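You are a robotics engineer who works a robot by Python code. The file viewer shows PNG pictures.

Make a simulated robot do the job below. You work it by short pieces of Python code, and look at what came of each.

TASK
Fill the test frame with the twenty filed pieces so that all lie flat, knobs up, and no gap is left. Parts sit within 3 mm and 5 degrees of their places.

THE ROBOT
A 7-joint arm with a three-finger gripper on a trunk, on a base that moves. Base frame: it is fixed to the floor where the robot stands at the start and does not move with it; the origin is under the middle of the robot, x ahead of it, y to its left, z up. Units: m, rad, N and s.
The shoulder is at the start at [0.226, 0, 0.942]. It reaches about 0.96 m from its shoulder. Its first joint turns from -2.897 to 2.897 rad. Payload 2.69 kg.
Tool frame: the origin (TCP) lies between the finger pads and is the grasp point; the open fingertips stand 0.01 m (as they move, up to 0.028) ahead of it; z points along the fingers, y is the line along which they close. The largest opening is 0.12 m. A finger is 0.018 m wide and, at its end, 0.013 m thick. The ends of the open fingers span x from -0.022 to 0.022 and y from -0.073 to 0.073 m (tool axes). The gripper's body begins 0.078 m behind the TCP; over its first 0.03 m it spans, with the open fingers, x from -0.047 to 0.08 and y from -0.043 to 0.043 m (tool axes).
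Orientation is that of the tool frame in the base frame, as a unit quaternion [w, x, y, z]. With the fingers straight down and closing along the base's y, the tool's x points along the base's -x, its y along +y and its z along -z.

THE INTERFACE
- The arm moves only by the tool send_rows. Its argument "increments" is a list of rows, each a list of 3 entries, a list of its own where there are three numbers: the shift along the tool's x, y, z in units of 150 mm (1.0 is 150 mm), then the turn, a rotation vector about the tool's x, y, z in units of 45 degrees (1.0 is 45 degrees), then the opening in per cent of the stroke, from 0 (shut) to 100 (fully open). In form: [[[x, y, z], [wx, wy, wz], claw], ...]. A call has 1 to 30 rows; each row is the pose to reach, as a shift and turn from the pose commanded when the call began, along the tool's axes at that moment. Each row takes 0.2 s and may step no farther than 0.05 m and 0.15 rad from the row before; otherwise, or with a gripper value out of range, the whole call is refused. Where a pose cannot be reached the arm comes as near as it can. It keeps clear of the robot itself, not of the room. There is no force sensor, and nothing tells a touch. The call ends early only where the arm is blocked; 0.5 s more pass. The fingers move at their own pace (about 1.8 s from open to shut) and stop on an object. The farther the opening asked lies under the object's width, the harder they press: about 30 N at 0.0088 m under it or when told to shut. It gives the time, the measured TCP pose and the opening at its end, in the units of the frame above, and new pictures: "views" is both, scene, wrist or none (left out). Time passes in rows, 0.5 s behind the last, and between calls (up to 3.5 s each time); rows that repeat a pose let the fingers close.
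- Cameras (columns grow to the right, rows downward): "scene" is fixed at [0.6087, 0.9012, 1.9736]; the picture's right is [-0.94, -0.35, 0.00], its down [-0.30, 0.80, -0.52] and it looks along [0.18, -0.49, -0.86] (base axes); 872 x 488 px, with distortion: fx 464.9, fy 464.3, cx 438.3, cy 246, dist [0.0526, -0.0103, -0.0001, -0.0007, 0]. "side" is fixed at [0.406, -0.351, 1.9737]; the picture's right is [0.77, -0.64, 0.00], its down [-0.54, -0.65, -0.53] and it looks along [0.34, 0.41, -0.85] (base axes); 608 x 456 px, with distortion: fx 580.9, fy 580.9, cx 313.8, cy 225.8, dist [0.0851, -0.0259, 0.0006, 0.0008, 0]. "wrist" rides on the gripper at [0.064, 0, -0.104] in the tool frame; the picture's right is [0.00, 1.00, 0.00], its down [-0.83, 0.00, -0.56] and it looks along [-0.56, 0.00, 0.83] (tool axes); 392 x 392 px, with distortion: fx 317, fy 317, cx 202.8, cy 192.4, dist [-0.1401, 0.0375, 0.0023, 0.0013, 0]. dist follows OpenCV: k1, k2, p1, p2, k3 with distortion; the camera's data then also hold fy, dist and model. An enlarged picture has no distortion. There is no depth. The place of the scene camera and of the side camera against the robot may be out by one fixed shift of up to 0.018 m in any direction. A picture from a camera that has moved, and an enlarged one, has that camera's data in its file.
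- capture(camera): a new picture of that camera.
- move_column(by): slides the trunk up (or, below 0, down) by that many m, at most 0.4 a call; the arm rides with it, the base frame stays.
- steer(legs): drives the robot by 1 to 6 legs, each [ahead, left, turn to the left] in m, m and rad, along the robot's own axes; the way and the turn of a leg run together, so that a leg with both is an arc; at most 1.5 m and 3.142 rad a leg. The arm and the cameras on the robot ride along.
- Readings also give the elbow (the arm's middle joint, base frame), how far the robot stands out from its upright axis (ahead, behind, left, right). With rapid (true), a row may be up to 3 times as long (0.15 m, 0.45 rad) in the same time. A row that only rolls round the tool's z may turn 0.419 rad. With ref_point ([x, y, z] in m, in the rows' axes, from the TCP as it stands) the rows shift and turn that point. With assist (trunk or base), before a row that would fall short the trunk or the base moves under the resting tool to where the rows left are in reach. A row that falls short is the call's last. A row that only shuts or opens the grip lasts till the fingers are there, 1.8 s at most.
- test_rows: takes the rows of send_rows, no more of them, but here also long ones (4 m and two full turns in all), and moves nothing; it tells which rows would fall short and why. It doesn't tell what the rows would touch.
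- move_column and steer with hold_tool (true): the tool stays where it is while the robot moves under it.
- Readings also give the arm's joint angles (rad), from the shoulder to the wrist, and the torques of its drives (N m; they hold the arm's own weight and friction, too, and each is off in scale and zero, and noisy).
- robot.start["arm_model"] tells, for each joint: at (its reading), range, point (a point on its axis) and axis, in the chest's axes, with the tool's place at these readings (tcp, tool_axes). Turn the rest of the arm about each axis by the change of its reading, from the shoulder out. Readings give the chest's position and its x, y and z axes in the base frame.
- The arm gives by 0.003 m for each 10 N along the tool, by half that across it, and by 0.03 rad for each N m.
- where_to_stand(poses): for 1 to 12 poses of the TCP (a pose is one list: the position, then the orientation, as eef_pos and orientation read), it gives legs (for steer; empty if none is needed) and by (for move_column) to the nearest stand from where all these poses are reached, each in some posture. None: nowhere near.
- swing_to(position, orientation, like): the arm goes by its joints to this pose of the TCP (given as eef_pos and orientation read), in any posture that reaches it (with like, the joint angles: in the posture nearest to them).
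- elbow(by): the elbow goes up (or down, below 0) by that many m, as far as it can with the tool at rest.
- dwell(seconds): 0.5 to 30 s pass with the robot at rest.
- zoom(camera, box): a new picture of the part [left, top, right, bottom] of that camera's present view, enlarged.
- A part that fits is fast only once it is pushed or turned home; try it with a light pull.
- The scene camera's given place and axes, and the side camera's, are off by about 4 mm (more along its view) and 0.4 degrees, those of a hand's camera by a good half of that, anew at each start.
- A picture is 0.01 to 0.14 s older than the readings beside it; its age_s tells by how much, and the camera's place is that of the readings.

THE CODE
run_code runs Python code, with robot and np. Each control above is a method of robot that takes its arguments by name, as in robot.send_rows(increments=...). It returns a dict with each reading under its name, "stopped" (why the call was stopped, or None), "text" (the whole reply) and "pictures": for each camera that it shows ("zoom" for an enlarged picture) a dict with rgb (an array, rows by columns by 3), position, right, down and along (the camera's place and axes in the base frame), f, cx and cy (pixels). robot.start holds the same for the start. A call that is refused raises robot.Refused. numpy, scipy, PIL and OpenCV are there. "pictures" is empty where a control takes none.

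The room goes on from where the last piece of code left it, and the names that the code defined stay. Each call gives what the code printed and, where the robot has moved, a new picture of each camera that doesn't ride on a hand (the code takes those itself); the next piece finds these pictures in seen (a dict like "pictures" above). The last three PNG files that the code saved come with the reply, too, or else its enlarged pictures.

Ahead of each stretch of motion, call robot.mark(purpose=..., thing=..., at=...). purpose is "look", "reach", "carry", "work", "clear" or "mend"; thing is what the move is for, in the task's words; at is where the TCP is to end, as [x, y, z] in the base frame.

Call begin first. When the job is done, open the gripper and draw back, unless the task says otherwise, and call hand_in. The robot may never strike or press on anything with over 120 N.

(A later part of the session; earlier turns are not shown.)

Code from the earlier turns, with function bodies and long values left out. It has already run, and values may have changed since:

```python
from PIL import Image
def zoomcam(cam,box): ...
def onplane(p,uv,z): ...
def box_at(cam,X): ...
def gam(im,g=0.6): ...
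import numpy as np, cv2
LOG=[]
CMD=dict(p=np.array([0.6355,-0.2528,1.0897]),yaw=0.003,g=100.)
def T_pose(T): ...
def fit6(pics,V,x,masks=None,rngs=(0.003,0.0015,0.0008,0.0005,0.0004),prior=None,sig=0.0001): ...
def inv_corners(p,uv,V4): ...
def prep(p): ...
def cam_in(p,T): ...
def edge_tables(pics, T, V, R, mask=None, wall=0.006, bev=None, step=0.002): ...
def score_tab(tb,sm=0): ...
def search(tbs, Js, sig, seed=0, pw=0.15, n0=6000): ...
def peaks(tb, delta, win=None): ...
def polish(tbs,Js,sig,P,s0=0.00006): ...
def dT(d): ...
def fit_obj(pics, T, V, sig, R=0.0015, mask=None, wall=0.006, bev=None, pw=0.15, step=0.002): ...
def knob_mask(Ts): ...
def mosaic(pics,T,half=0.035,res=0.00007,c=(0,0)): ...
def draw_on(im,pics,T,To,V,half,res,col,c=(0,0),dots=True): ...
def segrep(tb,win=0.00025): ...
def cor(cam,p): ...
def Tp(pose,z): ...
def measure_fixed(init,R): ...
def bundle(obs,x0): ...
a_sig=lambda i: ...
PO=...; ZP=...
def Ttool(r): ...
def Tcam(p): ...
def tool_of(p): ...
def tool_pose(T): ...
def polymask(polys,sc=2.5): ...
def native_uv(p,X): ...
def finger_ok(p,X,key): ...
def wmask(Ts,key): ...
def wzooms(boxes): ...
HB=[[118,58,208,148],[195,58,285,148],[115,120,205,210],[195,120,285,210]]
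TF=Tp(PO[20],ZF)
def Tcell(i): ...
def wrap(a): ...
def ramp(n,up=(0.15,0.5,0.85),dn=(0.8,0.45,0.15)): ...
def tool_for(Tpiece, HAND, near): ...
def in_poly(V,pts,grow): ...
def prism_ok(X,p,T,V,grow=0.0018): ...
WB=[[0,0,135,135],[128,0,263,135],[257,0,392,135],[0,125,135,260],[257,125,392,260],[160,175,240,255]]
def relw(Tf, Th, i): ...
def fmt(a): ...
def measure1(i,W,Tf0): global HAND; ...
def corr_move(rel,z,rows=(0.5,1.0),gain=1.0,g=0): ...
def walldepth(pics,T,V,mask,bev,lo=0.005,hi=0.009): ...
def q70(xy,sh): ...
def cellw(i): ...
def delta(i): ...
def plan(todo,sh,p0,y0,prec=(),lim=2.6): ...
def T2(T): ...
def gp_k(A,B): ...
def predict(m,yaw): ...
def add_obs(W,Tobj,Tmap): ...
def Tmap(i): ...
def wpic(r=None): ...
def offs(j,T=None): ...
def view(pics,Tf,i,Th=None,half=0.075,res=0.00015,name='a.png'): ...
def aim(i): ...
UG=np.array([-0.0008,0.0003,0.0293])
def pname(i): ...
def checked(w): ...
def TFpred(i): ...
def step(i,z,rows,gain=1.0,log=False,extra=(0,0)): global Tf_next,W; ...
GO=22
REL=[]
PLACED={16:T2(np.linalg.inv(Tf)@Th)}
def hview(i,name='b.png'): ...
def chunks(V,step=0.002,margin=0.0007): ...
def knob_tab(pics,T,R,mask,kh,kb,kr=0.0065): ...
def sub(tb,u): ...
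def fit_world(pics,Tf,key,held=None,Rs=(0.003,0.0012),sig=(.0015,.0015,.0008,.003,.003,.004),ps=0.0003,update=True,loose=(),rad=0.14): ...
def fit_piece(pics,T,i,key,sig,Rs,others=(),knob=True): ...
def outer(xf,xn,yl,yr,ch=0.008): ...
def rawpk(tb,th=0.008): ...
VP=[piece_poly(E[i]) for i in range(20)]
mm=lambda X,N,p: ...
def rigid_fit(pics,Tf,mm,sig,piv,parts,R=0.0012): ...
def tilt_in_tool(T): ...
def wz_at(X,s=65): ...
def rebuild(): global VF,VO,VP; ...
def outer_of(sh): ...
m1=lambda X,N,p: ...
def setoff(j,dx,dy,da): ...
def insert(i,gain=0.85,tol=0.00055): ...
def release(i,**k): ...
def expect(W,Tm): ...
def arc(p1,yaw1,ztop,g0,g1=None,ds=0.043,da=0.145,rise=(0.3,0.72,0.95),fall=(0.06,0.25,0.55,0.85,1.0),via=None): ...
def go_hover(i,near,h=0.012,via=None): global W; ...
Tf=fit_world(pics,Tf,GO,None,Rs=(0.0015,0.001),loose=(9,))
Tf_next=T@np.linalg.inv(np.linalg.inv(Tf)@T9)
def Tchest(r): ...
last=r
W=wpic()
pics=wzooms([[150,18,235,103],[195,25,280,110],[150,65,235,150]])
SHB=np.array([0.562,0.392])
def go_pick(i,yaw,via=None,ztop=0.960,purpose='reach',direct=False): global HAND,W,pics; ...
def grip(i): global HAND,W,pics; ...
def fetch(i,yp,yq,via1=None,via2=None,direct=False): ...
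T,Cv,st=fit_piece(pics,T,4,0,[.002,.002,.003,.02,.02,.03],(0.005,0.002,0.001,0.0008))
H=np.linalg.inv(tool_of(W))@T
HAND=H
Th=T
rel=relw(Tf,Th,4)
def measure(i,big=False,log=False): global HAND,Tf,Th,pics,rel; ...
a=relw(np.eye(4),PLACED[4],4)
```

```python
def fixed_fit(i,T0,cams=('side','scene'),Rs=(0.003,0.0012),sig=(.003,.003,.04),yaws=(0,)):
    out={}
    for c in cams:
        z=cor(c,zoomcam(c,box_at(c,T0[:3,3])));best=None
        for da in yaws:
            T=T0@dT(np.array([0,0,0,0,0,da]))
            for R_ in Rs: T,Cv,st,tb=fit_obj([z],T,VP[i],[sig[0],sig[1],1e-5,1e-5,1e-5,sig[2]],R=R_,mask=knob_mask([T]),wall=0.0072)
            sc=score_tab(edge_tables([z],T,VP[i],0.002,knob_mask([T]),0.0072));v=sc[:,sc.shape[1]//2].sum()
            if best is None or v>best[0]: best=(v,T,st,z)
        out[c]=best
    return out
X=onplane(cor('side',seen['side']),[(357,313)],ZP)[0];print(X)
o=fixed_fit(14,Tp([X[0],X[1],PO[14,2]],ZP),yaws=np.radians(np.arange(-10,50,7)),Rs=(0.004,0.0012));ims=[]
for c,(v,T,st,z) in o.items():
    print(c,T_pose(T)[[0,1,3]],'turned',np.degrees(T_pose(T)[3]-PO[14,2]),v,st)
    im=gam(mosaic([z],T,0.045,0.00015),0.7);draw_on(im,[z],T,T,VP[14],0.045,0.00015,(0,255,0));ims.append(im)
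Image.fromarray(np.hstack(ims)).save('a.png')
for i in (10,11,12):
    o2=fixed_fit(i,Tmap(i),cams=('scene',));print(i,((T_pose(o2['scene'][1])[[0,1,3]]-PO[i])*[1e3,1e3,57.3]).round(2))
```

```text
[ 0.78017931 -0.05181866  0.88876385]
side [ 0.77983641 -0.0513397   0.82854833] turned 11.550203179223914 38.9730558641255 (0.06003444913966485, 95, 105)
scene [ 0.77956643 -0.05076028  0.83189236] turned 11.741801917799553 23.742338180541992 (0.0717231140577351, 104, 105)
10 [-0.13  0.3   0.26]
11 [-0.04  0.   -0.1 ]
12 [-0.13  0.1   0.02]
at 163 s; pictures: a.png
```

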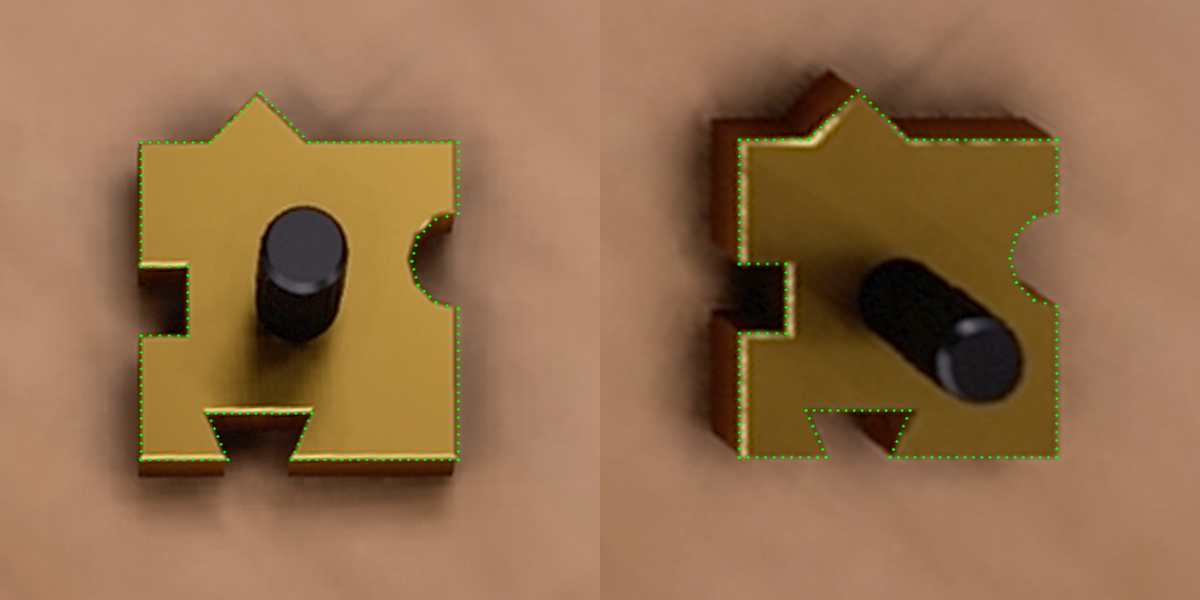

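```python
PO[14]=np.array([0.7797,-0.0511,0.830])
import inspect
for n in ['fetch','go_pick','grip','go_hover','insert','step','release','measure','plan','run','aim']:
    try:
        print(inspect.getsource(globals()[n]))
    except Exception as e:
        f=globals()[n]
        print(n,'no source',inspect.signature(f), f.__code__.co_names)
print(CMD)
print({k:np.round(v,4).tolist() for k,v in PO.items()})
print(UG,GO)
```

```text
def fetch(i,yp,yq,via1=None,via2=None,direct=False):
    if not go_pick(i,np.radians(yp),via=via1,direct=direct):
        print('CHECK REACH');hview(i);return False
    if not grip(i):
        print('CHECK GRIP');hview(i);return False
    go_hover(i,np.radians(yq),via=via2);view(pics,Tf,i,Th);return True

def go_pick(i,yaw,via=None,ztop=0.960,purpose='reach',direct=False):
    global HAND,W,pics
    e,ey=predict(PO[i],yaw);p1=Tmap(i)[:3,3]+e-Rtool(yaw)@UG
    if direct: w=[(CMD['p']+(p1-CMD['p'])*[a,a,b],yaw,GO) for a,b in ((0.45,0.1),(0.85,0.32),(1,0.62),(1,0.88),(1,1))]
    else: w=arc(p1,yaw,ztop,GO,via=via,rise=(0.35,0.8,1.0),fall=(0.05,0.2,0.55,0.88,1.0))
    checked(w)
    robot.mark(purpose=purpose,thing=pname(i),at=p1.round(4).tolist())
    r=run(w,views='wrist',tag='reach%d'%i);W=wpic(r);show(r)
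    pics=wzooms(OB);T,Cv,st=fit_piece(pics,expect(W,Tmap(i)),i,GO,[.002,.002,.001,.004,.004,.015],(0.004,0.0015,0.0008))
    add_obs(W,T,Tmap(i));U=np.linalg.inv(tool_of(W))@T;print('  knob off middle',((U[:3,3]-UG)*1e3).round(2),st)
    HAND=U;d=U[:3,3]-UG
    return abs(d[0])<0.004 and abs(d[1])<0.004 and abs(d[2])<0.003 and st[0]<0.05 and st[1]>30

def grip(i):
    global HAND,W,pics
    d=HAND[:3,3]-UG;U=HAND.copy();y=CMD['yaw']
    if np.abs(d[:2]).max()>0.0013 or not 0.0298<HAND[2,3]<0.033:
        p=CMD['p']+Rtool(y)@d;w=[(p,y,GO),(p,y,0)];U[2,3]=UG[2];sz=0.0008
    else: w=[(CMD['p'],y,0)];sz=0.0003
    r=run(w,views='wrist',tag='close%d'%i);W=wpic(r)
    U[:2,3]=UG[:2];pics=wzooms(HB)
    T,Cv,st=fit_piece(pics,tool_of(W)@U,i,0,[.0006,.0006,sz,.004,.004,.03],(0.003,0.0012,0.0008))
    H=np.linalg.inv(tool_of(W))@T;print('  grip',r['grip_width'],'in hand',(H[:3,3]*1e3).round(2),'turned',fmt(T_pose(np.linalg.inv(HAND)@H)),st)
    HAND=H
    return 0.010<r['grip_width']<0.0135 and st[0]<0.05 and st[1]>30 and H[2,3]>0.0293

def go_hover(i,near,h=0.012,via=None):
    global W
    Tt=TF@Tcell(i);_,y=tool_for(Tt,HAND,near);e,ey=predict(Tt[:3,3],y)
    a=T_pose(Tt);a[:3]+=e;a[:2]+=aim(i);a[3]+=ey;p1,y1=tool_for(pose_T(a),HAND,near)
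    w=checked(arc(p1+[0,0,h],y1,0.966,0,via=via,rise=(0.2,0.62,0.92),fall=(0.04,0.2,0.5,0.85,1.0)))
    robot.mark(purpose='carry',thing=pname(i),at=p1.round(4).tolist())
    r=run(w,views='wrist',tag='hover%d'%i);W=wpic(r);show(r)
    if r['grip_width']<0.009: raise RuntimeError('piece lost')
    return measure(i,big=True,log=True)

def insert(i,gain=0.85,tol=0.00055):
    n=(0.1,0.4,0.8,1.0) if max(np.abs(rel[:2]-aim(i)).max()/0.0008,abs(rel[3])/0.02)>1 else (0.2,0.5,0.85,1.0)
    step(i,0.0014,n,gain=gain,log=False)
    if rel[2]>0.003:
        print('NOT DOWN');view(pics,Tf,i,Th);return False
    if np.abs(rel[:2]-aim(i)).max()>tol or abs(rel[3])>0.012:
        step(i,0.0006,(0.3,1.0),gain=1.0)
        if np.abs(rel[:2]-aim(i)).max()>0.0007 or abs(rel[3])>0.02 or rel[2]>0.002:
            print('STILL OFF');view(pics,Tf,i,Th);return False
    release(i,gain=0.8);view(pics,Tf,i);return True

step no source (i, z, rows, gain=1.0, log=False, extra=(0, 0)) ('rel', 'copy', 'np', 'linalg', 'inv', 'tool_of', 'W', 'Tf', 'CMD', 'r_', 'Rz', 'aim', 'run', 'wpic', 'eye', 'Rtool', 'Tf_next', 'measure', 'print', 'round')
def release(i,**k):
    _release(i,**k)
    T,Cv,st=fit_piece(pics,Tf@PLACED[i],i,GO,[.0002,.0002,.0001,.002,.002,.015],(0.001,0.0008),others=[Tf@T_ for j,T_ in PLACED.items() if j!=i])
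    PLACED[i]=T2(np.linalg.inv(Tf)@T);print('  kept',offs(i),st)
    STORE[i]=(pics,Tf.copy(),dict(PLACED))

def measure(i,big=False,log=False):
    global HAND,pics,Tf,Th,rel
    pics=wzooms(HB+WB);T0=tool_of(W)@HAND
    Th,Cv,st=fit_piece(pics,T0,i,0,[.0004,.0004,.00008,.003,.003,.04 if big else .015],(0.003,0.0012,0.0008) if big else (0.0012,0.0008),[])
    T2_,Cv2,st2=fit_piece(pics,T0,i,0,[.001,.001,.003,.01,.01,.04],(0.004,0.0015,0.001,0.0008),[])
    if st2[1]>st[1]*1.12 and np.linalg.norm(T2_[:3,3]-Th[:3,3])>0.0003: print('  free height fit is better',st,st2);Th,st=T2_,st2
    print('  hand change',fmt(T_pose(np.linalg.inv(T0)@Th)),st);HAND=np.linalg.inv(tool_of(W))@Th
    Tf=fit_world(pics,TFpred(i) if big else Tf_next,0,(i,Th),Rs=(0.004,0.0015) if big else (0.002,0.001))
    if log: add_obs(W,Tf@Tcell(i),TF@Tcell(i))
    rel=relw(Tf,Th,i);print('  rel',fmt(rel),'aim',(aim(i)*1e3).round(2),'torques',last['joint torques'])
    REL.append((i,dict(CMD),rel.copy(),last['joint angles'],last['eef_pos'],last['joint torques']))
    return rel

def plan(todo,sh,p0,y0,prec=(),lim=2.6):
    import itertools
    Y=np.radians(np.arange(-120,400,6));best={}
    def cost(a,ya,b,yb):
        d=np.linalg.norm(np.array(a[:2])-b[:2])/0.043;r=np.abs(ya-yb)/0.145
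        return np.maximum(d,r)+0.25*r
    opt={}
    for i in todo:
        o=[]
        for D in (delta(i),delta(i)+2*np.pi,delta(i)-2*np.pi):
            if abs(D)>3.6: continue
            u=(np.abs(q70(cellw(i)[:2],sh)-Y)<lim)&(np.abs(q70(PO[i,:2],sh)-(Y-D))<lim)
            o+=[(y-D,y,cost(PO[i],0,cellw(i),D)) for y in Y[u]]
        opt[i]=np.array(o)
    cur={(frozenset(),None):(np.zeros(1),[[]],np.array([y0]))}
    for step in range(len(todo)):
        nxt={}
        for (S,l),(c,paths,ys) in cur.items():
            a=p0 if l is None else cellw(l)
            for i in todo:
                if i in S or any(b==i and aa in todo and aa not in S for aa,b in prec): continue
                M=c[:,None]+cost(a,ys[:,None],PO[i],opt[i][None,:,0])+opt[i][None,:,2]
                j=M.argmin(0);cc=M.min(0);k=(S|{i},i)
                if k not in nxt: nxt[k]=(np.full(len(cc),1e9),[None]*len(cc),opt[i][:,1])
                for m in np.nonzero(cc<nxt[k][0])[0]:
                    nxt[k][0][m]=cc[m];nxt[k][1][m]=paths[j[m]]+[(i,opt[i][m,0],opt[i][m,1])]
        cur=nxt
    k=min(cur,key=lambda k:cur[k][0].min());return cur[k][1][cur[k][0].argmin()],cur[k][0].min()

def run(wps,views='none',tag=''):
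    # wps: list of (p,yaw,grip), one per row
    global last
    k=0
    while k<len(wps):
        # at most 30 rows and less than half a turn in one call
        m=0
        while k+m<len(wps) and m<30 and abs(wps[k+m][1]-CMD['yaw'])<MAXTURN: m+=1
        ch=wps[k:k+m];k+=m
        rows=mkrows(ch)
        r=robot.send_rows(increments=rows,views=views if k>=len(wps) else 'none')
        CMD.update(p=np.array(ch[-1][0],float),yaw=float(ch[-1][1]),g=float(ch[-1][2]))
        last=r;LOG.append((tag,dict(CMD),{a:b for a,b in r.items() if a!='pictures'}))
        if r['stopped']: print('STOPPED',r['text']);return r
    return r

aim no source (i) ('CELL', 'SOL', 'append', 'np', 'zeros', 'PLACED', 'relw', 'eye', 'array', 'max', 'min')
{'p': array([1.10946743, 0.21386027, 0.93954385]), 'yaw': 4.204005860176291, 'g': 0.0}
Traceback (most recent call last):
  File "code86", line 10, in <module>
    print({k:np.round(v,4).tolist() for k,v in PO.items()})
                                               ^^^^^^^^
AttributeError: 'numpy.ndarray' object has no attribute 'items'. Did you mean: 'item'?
at 163 s; pictures: none, as the robot has not moved
```

```python
print(np.round(PO,4)); print(UG,GO)
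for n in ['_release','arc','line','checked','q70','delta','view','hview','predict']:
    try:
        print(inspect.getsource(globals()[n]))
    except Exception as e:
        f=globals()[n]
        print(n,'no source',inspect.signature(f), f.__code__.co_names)
todo=[14,3,7,1,12,0,10,2,11]
for i in todo: print(i,pname(i),np.round(PO[i],4),'delta',np.degrees(delta(i)).round(1),cellw(i).round(4))
pl,c=plan(todo,SHB,CMD['p'],CMD['yaw'],prec=[(12,10),(14,10),(7,11),(3,11),(10,11),(7,0),(2,11),(14,3)],lim=2.55)
print([(i,round(np.degrees(a)),round(np.degrees(b))) for i,a,b in pl],c)
```

```text
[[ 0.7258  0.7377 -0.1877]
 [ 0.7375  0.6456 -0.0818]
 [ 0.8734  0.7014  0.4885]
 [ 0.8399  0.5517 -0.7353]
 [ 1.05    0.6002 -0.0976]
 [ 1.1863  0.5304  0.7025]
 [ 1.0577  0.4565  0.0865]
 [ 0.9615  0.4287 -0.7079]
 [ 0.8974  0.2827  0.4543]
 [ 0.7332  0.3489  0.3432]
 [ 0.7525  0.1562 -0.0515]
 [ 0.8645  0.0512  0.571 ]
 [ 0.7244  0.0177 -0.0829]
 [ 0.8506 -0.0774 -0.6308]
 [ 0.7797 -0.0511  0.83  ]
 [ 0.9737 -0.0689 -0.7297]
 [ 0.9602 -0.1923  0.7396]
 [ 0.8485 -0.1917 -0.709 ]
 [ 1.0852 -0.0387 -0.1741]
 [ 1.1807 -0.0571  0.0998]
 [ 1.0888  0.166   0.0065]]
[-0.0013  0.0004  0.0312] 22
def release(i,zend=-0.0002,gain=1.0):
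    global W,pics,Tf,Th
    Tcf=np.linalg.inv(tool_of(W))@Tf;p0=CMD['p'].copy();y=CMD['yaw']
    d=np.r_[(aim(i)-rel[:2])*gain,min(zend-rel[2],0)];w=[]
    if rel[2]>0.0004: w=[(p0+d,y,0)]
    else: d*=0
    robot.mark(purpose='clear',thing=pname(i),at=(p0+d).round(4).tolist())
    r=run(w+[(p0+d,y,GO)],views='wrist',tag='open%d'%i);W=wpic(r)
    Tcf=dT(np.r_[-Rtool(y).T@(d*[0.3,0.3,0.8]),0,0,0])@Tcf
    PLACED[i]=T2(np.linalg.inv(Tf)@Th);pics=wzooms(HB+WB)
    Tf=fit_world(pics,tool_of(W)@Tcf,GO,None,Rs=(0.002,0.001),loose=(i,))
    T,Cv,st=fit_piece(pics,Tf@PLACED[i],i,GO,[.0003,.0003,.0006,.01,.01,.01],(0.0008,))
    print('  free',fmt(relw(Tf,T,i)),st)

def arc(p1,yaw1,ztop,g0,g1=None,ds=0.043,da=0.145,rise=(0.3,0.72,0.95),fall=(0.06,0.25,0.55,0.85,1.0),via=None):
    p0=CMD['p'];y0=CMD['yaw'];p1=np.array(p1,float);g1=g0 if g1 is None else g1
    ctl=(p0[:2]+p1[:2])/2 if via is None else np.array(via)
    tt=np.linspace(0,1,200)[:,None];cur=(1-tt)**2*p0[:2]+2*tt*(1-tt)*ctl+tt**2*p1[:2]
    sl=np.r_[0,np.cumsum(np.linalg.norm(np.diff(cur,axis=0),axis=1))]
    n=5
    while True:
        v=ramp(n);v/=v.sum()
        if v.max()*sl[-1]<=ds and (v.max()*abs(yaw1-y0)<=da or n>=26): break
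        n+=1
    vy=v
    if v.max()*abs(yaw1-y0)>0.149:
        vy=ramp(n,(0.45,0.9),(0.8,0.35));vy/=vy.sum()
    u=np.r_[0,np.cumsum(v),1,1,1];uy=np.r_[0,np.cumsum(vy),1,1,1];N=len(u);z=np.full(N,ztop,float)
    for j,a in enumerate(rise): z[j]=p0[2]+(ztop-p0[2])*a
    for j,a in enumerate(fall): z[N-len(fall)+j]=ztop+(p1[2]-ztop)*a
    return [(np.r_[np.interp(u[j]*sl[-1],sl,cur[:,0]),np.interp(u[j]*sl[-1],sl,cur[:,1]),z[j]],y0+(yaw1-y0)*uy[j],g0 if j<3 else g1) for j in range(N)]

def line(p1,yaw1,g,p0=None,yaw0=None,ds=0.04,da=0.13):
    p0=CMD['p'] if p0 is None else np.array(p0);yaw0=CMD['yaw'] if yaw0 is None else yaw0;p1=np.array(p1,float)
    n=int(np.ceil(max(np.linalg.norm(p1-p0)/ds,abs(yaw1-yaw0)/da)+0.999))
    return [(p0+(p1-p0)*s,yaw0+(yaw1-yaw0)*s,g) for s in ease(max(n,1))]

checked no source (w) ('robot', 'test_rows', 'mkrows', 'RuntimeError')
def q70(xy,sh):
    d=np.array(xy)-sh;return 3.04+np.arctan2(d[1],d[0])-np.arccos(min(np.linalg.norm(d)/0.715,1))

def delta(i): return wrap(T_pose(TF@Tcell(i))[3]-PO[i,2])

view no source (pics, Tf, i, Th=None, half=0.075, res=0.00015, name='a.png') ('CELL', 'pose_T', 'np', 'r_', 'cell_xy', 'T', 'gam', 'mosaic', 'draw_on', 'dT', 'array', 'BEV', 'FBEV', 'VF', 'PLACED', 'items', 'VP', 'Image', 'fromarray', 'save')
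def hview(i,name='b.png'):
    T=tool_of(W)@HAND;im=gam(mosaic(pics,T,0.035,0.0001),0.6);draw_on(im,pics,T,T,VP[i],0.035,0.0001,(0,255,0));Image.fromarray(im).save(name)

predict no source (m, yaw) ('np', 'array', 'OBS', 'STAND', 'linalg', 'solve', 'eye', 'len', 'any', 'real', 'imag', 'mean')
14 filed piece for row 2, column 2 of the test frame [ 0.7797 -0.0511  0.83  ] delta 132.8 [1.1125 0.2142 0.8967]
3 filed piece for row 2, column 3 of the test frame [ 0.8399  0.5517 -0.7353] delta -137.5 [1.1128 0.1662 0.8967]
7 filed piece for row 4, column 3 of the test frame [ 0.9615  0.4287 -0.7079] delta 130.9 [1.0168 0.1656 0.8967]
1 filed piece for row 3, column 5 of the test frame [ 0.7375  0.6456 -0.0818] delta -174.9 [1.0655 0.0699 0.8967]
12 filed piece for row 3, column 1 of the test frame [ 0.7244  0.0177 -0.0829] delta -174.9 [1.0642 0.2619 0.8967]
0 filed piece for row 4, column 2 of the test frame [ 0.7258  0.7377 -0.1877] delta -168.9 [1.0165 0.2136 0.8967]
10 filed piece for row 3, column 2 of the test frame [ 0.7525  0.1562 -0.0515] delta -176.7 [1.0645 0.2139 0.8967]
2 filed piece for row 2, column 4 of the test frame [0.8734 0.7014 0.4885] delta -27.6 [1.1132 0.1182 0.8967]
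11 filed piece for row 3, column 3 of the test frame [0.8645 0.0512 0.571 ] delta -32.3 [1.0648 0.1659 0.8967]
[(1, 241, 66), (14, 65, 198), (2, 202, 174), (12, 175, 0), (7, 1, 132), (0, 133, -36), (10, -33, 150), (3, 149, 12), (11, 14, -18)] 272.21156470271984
at 163 s; pictures: none, as the robot has not moved
```

```python
for tag,c,r in LOG:
    if tag.startswith(('close','hover','reach','lift')):
        print(tag,np.round(c['p'],4),round(np.degrees(c['yaw'])),c['g'],'w',r['grip_width'],'t',r.get('time'),np.round(np.array(r['eef_pos'])-c['p'],4))
print(last['text'])
```

```text
reach15 [ 0.9731 -0.0672  0.9179] 162 22.0 w 0.0266 t None [-0.0009 -0.0003 -0.0015]
close15 [ 0.9711 -0.0665  0.9179] 162 0.0 w 0.0121 t None [ 0.0002  0.0015 -0.0021]
hover15 [1.1619 0.2634 0.9371] 24 0.0 w 0.0121 t None [-0.0018  0.001  -0.0022]
reach18 [ 1.0858 -0.0379  0.9179] 26 22.0 w 0.0268 t None [0.0001 0.0008 0.0002]
close18 [ 1.0858 -0.0379  0.9179] 26 0.0 w 0.0123 t None [ 0.0013  0.0001 -0.0002]
hover18 [1.159  0.0712 0.9418] 216 0.0 w 0.0119 t None [-0.0004  0.0006 -0.0016]
hover18 [1.159  0.0712 0.9372] 216 0.0 w 0.0119 t None [-0.0003  0.0016  0.0001]
reach19 [ 1.1779 -0.0565  0.9169] 215 22.0 w 0.0263 t None [ 0.0005  0.0008 -0.0004]
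close19 [ 1.1779 -0.0565  0.9169] 215 0.0 w 0.0117 t None [ 0.0004  0.0011 -0.0005]
hover19 [1.1595 0.1196 0.9355] 210 0.0 w 0.0117 t None [ 0.0002  0.0003 -0.0028]
reach13 [ 0.8483 -0.0758  0.9184] 209 22.0 w 0.0269 t None [ 0.0004 -0.0003 -0.0016]
close13 [ 0.8483 -0.0758  0.9184] 209 0.0 w 0.0111 t None [ 0.0004 -0.0003 -0.0017]
hover13 [1.0168 0.1195 0.9385] 156 0.0 w 0.0111 t None [-0.0007 -0.0009 -0.0021]
reach17 [ 0.8462 -0.1893  0.9177] 157 22.0 w 0.0264 t None [0.0008 0.0005 0.0002]
close17 [ 0.8462 -0.1893  0.9177] 157 0.0 w 0.0118 t None [0.0007 0.0006 0.0001]
hover17 [1.1113 0.2631 0.9389] 197 0.0 w 0.0118 t None [-0.0002  0.0008  0.0008]
reach8 [0.8964 0.2845 0.9194] 200 22.0 w 0.0262 t None [-0.0008  0.003  -0.0013]
close8 [0.8964 0.2845 0.9194] 200 0.0 w 0.0117 t None [-0.0008  0.003  -0.0014]
hover8 [1.1617 0.2149 0.939 ] 85 0.0 w 0.0117 t None [-0.0004  0.0014 -0.0023]
reach9 [0.7313 0.3506 0.9186] 86 22.0 w 0.0267 t None [ 0.      0.     -0.0003]
close9 [0.732  0.3521 0.9186] 86 0.0 w 0.0111 t None [ 0.0004  0.0004 -0.0021]
hover9 [1.0637 0.1186 0.939 ] 250 0.0 w 0.0 t None [ 0.0008 -0.0004 -0.0004]
reach9 [0.7318 0.3506 0.9162] 252 22.0 w 0.026 t None [-0.0005  0.0008 -0.0002]
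close9 [0.7318 0.3506 0.9162] 252 0.0 w 0.0115 t None [-0.0002  0.0006 -0.0005]
lift9 [0.7318 0.3506 0.9282] 252 0.0 w 0.0115 t None [-0.0002 -0.0001 -0.0009]
hover9 [1.066  0.1185 0.9367] 52 0.0 w 0.0115 t None [ 0.0005  0.0009 -0.0017]
reach6 [1.0572 0.4567 0.9197] 55 22.0 w 0.026 t None [ 0.003   0.0013 -0.0016]
close6 [1.0559 0.4573 0.9201] 55 0.0 w 0.0115 t None [ 0.003   0.0014 -0.0012]
hover6 [1.1118 0.0716 0.9403] 140 0.0 w 0.0115 t None [ 0.0025  0.002  -0.001 ]
reach5 [1.1847 0.5318 0.9199] 130 22.0 w 0.0268 t None [ 0.0006  0.0002 -0.0021]
close5 [1.1847 0.5318 0.9199] 130 0.0 w 0.012 t None [ 0.0006  0.0002 -0.002 ]
hover5 [1.1574 0.1658 0.939 ] 270 0.0 w 0.012 t None [ 0.001   0.002  -0.0019]
reach4 [1.0478 0.6012 0.9203] 270 22.0 w 0.0268 t None [ 0.0003  0.0015 -0.0025]
close4 [1.0478 0.6012 0.9203] 270 0.0 w 0.0115 t None [ 0.0003  0.0016 -0.0025]
hover4 [1.015  0.0696 0.9388] 95 0.0 w 0.0114 t None [0.0008 0.0007 0.    ]
reach14 [ 0.7297 -0.0895  0.9174] 96 22.0 w 0.0268 t None [0.002  0.0018 0.0012]
close14 [ 0.7297 -0.0895  0.9174] 96 0.0 w 0.0125 t None [0.0019 0.0017 0.0012]
hover14 [1.1095 0.2139 0.9395] 241 0.0 w 0.0 t None [ 0.0015  0.0027 -0.0007]
time_s: 163.4
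eef_pos: [1.111, 0.2166, 0.9388]
orientation: [0.001, 0.861, 0.508, -0.003]
grip_width: 0.0
joint angles: [-0.408, 1.902, 1.58, 1.407, 1.237, 1.613, -2.058]
joint torques: [-0.47, 14.21, -9.62, -2.91, 0.13, -0.01, 0.04]
elbow: [0.8852, 0.4987, 1.1442]
joints allow a turn about the tool's z of: [5.061, -1.047]
trunk travel left (down, up): [-0.608, 0.005]
robot x, y, heading: [0.3394, 0.3895, 0.013]
stands out: [0.826, 0.306, 0.306, 0.306]
chest position: [0.4617, 0.3894, 1.0302]
chest axes: [[0.9999, 0.0135, 0.0001], [-0.0135, 0.9999, 0.0], [-0.0001, 0.0, 1.0]]
at 163 s; pictures: none, as the robot has not moved
```

```python
UG=np.array([-0.0016,0.0004,0.0307])
ok=fetch(1,241,66);print(ok)
```

```text
{'time_s': 167.9, 'eef_pos': [0.7375, 0.6497, 0.9179], 'orientation': [0.002, 0.861, 0.509, -0.003], 'grip_width': 0.026, 'joint angles': [-2.086, 1.504, 1.131, 2.37, 1.286, 1.923, -1.374], 'elbow': [0.4095, 0.7201, 1.0206], 'robot x, y, heading': [0.3394, 0.3895, 0.013], 'chest position': [0.4617, 0.3894, 1.0299], 'stands out': [0.458, 0.306, 0.394, 0.306], 'stopped': None}
  map error [-3.29 -1.06  0.35] -0.21 expected [-2.72  0.24  0.12] -0.15
  knob off middle [-1.41  0.13 -0.23] (0.017219075104997338, 134, 77)
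  grip 0.0121 in hand [-1.37  0.36 30.22] turned xyz mm [0.52 1.56 0.22] yaw 0.73 tilt [-0.02 -0.05] deg (0.014697353771719568, 108, 65)
{'time_s': 175.2, 'eef_pos': [1.0672, 0.0724, 0.9378], 'orientation': [0.0, -0.54, 0.842, 0.0], 'grip_width': 0.0112, 'joint angles': [-0.096, 1.798, 1.478, 1.312, 1.372, 1.716, 0.773], 'elbow': [0.9153, 0.3953, 1.1145], 'robot x, y, heading': [0.3394, 0.3895, 0.013], 'chest position': [0.4618, 0.3893, 1.0306], 'stands out': [0.775, 0.306, 0.306, 0.41], 'stopped': None}
  hand change xyz mm [-0.17 -0.88  0.08] yaw 0.22 tilt [ 0.27 -0.2 ] deg (0.03215347988194193, 97, 62)
  world [3.2e-02 7.5e+02 5.5e+02] sd mm [0.03 0.02 0.04] frame pts 201 4:k32e4a26[0.76, 0.04, -0.4] 6:k21a28[-0.4, -0.33, 0.2] 9:e19[-0.25, 0.53, 0.1] 13:k32e11a26[-0.05, -0.03, 0.5] 18:k32a50[-0.13, -0.16, -0.0] 19:a22[-0.12, -0.33, -0.9]
  map error [-2.01  2.44 -0.61] -0.07 expected [-1.46  2.39 -0.67] -0.07
  rel xyz mm [ 0.83  0.83 12.01] yaw 0.23 tilt [-0.89  0.44] deg aim [0.11 0.06] torques [-1.32, 15.07, -10.3, -1.42, 0.11, -0.02, 0.01]
True
at 175 s; pictures: scene, side, a.png
```

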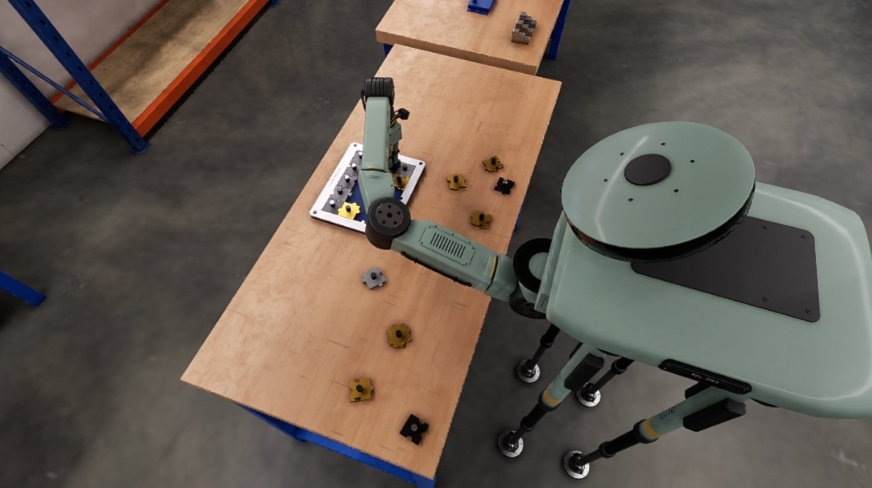

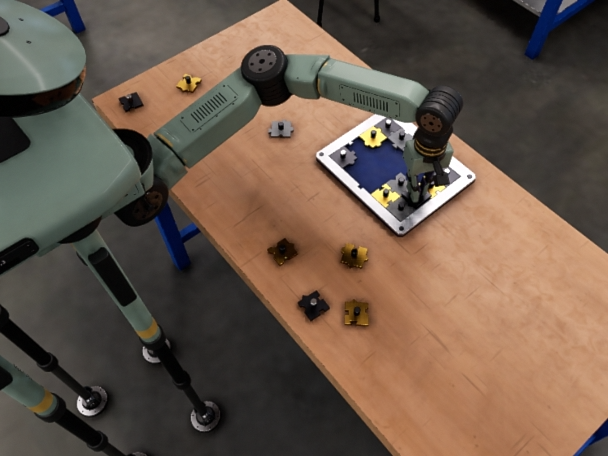

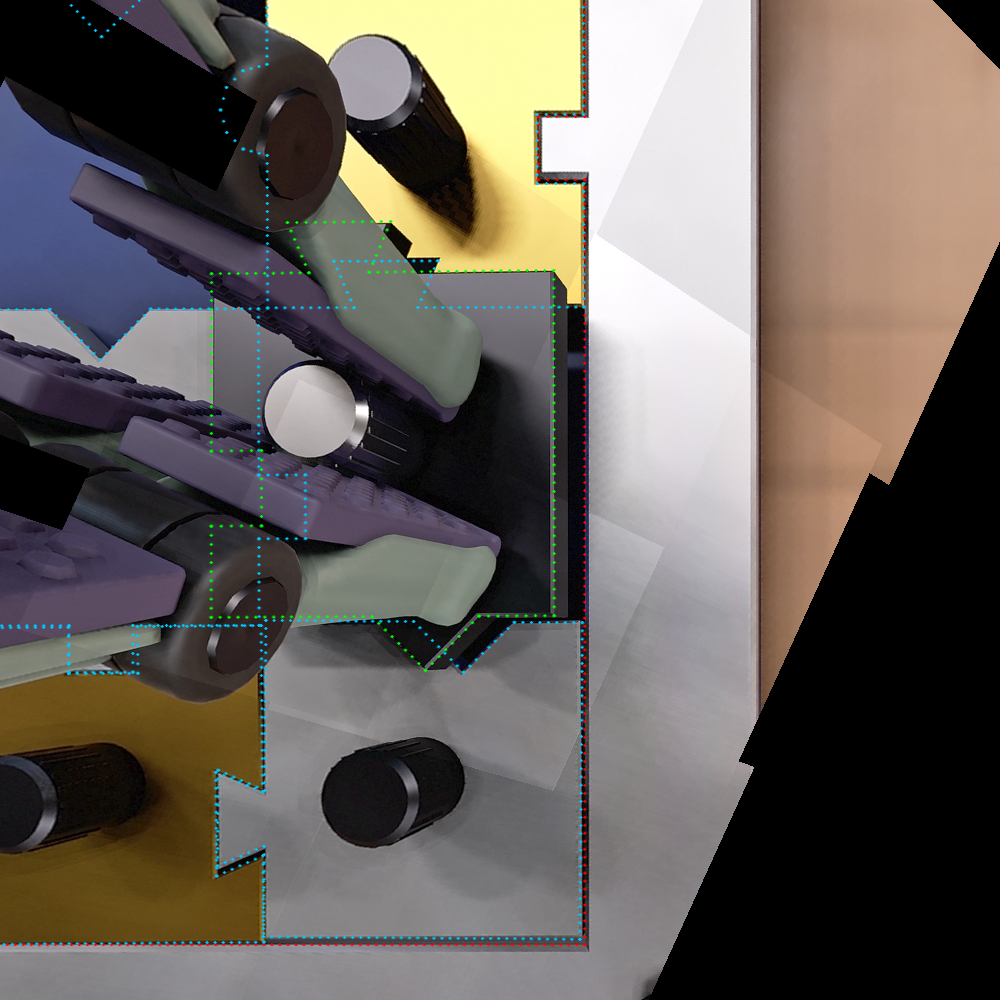

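```python
step(1,0.0014,(0.1,0.35,0.6,0.85,1.0),gain=0.9);view(pics,Tf,1,Th)
```

```text
hand change xyz mm [ 0.04  0.04 -0.01] yaw -0.08 tilt [ 0.14 -0.14] deg (0.023068082080353956, 101, 62)
  world [3.20e-02 6.57e+02 4.81e+02] sd mm [0.03 0.02 0.05] frame pts 150 4:k32a24[-0.19, -0.12, -0.5] 6:k21a27[-0.27, -0.13, 0.1] 9:e19[-0.27, 0.52, 0.1] 13:k32e7a25[-0.07, -0.06, 0.5] 18:k32a50[-0.09, -0.19, 0.1] 19:a22[-0.08, -0.33, -0.9]
  rel xyz mm [0.13 0.25 2.01] yaw 0.16 tilt [-1.04  0.6 ] deg aim [-0.08  0.12] torques [0.21, 15.04, -10.52, -2.15, 0.04, 0.03, -0.05]
  asked [ -0.65  -0.7  -10.61] got [ -0.7   -0.58 -10.  ]
at 177 s; pictures: scene, side, a.png
```

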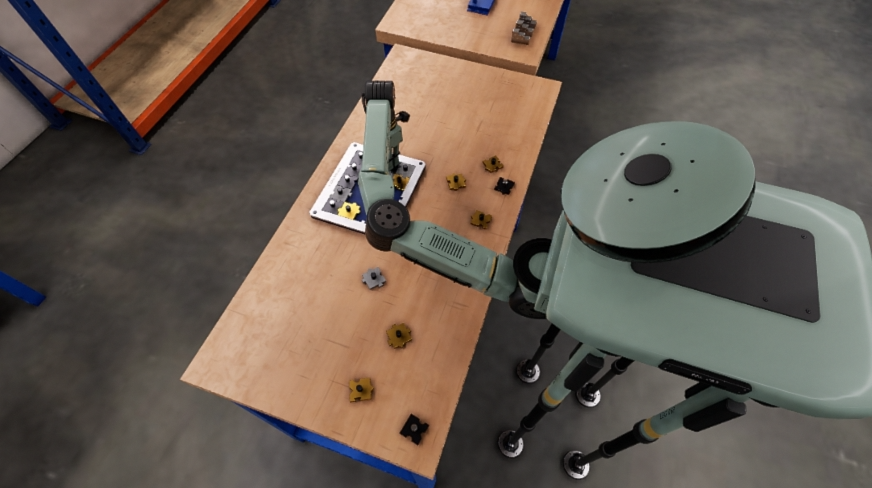

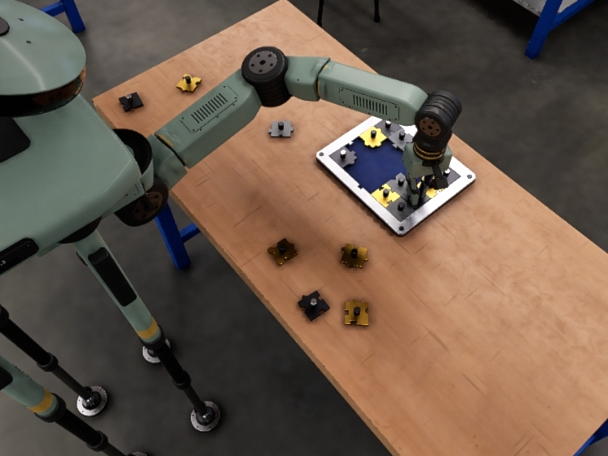

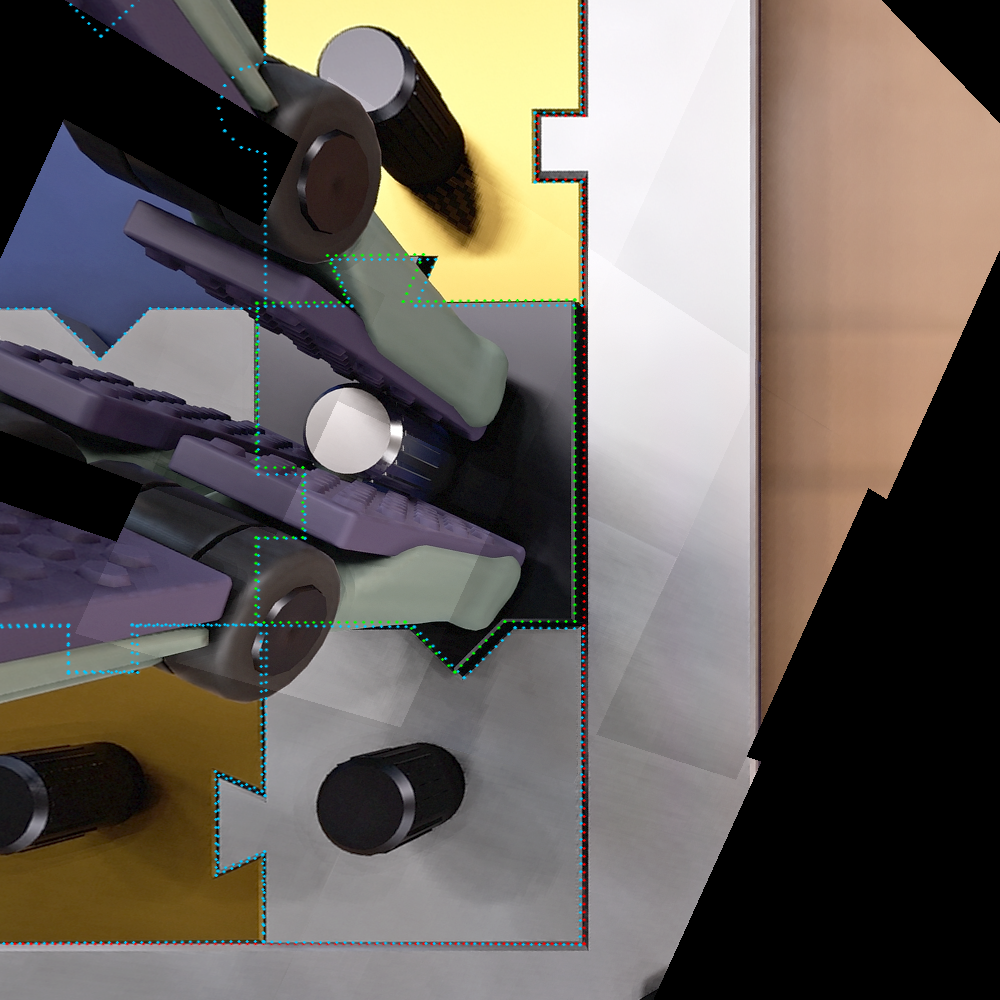

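```python
release(1,gain=0.5);view(pics,Tf,1)
```

```text
world [3.20e-02 7.11e+02 4.89e+02] sd mm [0.03 0.02 0.05] frame pts 170 1:k32a23[-0.49, -0.1, -0.3] 4:k32a17[-0.37, -0.17, -0.8] 6:a26[-0.28, -0.25, 0.3] 9:k7e19a16[-0.34, 0.46, 0.0] 13:k15e5a14[-0.09, -0.04, 0.4] 18:k32a31[-0.16, -0.14, -0.4] 19:a10[-0.13, -0.37, -1.0]
  free xyz mm [-0.53 -0.18  0.02] yaw -0.26 tilt [-0.2   0.13] deg (0.02355919768728419, 134, 78)
  kept [-0.5, -0.17, -0.3] (0.0228806793726194, 130, 78)
at 177 s; pictures: scene, side, a.png
```

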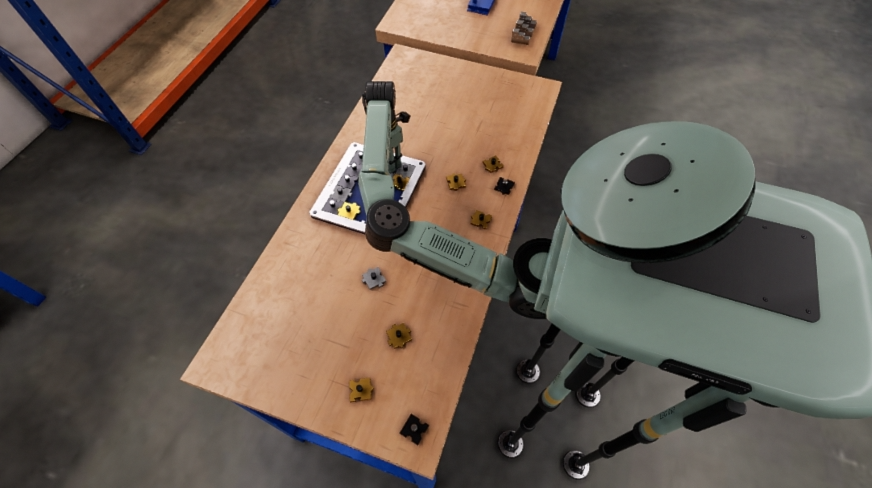

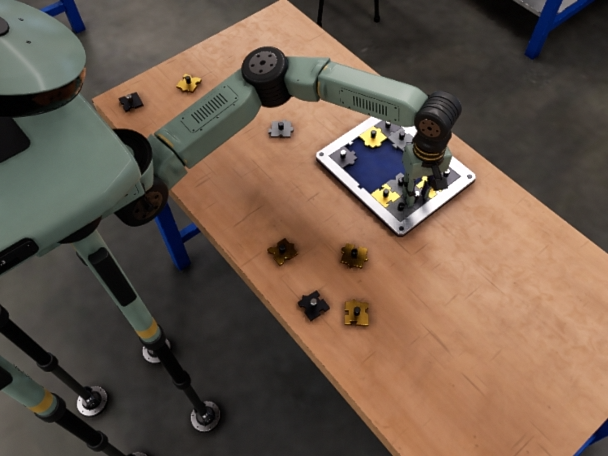

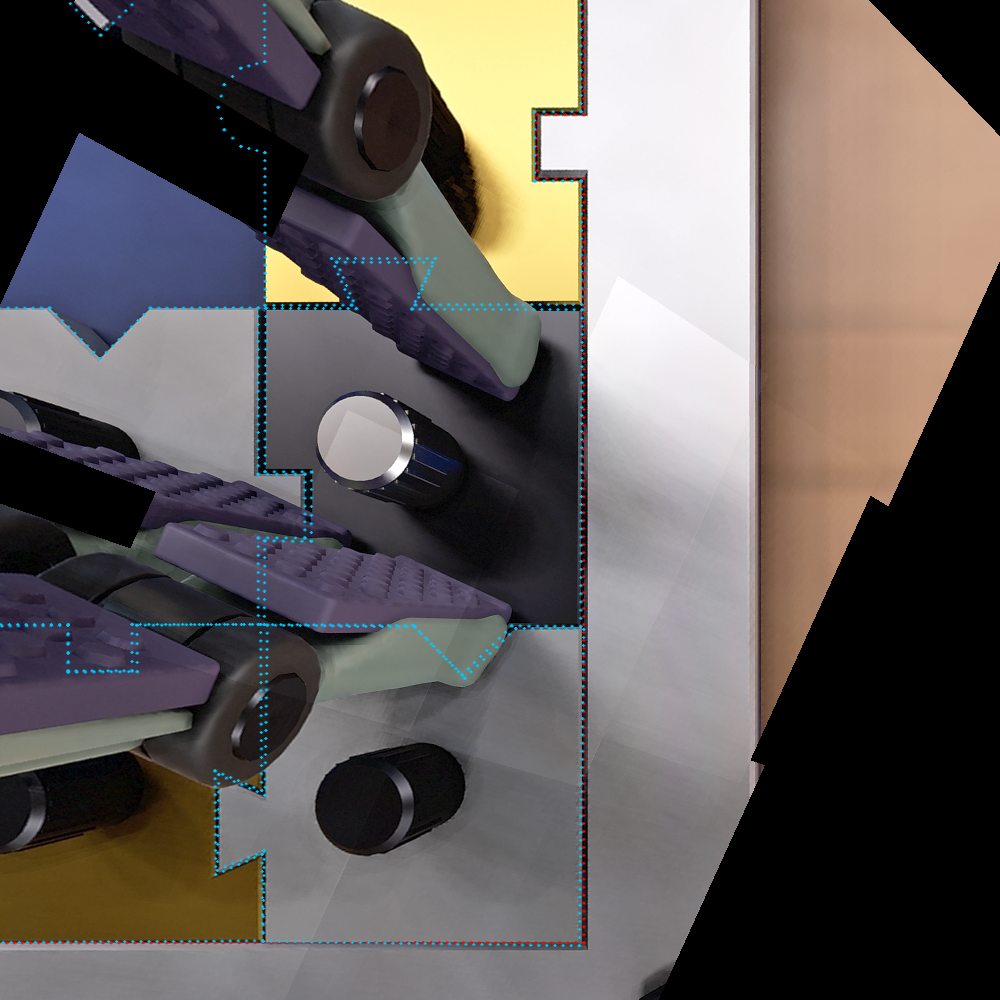

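```python
ok=go_pick(14,np.radians(63),purpose='mend');print(ok);hview(14)
```

```text
{'time_s': 180.8, 'eef_pos': [0.777, -0.049, 0.9176], 'orientation': [-0.003, -0.522, 0.853, -0.002], 'grip_width': 0.0269, 'joint angles': [0.197, 1.861, 1.482, 1.789, 1.269, 1.587, 0.054], 'elbow': [0.893, 0.2961, 1.1383], 'robot x, y, heading': [0.3394, 0.3895, 0.013], 'chest position': [0.4617, 0.3894, 1.0306], 'stands out': [0.629, 0.306, 0.306, 0.526], 'stopped': None}
  map error [-1.36  2.42 -2.8 ] 0.02 expected [-2.59  2.09 -2.02] -0.16
  knob off middle [-0.86 -0.95  0.78] (0.017114468540559043, 130, 77)
True
at 181 s; pictures: scene, side, b.png
```

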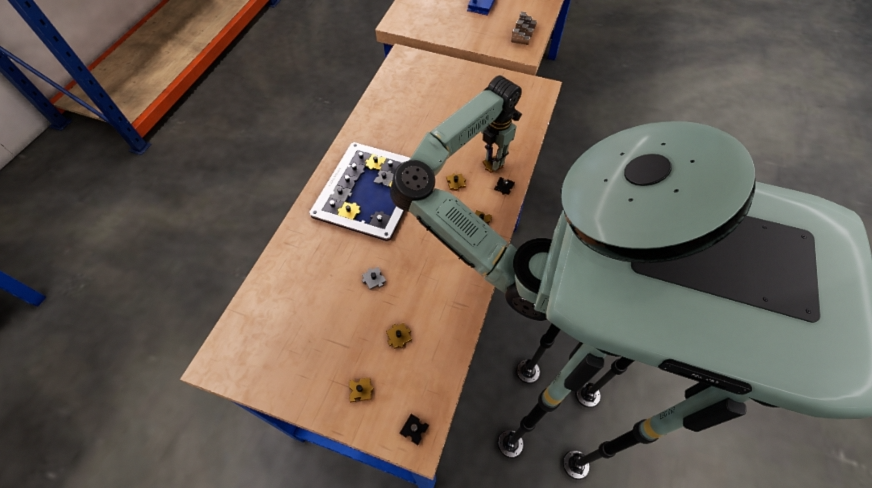

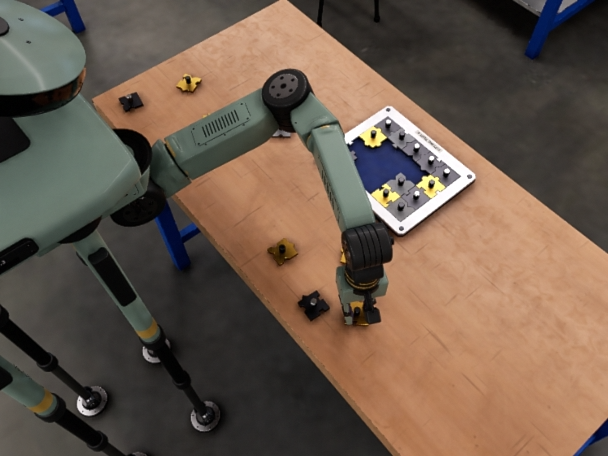

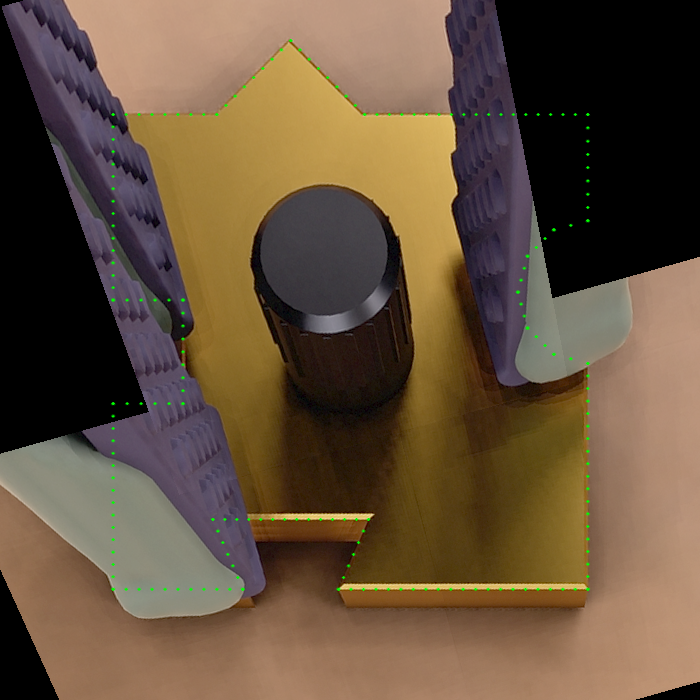

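```python
if grip(14):
    go_hover(14,np.radians(196));view(pics,Tf,14,Th)
else: hview(14)
```

```text
grip 0.0115 in hand [-2.31  0.56 31.17] turned xyz mm [-0.43  1.03  0.32] yaw 0.01 tilt [ 0.1  -0.08] deg (0.02152140163283311, 101, 60)
{'time_s': 186.8, 'eef_pos': [1.1107, 0.2172, 0.9396], 'orientation': [0.002, 0.991, 0.136, 0.001], 'grip_width': 0.0115, 'joint angles': [-0.414, 1.918, 1.595, 1.414, 1.225, 1.599, -1.26], 'elbow': [0.884, 0.499, 1.1558], 'robot x, y, heading': [0.3394, 0.3895, 0.013], 'chest position': [0.4621, 0.3905, 1.0307], 'stands out': [0.86, 0.306, 0.306, 0.306], 'stopped': None}
  hand change xyz mm [ 0.02  0.01 -0.02] yaw -0.08 tilt [-0.06  0.03] deg (0.012556512034956354, 92, 58)
  world [3.10e-02 7.41e+02 6.17e+02] sd mm [0.03 0.03 0.06] frame pts 105 1:a22[-0.41, 0.02, -0.2] 5:k32e24a38[0.36, -0.41, -0.1] 6:e6a4[-0.14, 0.05, -0.0] 8:k32e18a45[0.3, 0.24, 0.2] 9:k10e26a19[-0.2, 0.53, 0.1] 15:k23a42[0.3, -0.11, -0.0] 16:e20[-0.32, 0.35, 0.1] 17:k32e22a22[-0.19, 0.01, 0.1] 19:e14a14[-0.05, -0.3, -1.0]
  map error [-4.   -0.72 -1.17] -0.03 expected [-4.55 -0.02 -0.07] -0.07
  rel xyz mm [-0.47  0.74 13.08] yaw -0.12 tilt [-0.09  0.09] deg aim [0.03 0.07] torques [-0.13, 14.19, -10.47, -3.1, 0.11, 0.01, 0.01]
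at 187 s; pictures: scene, side, a.png
```

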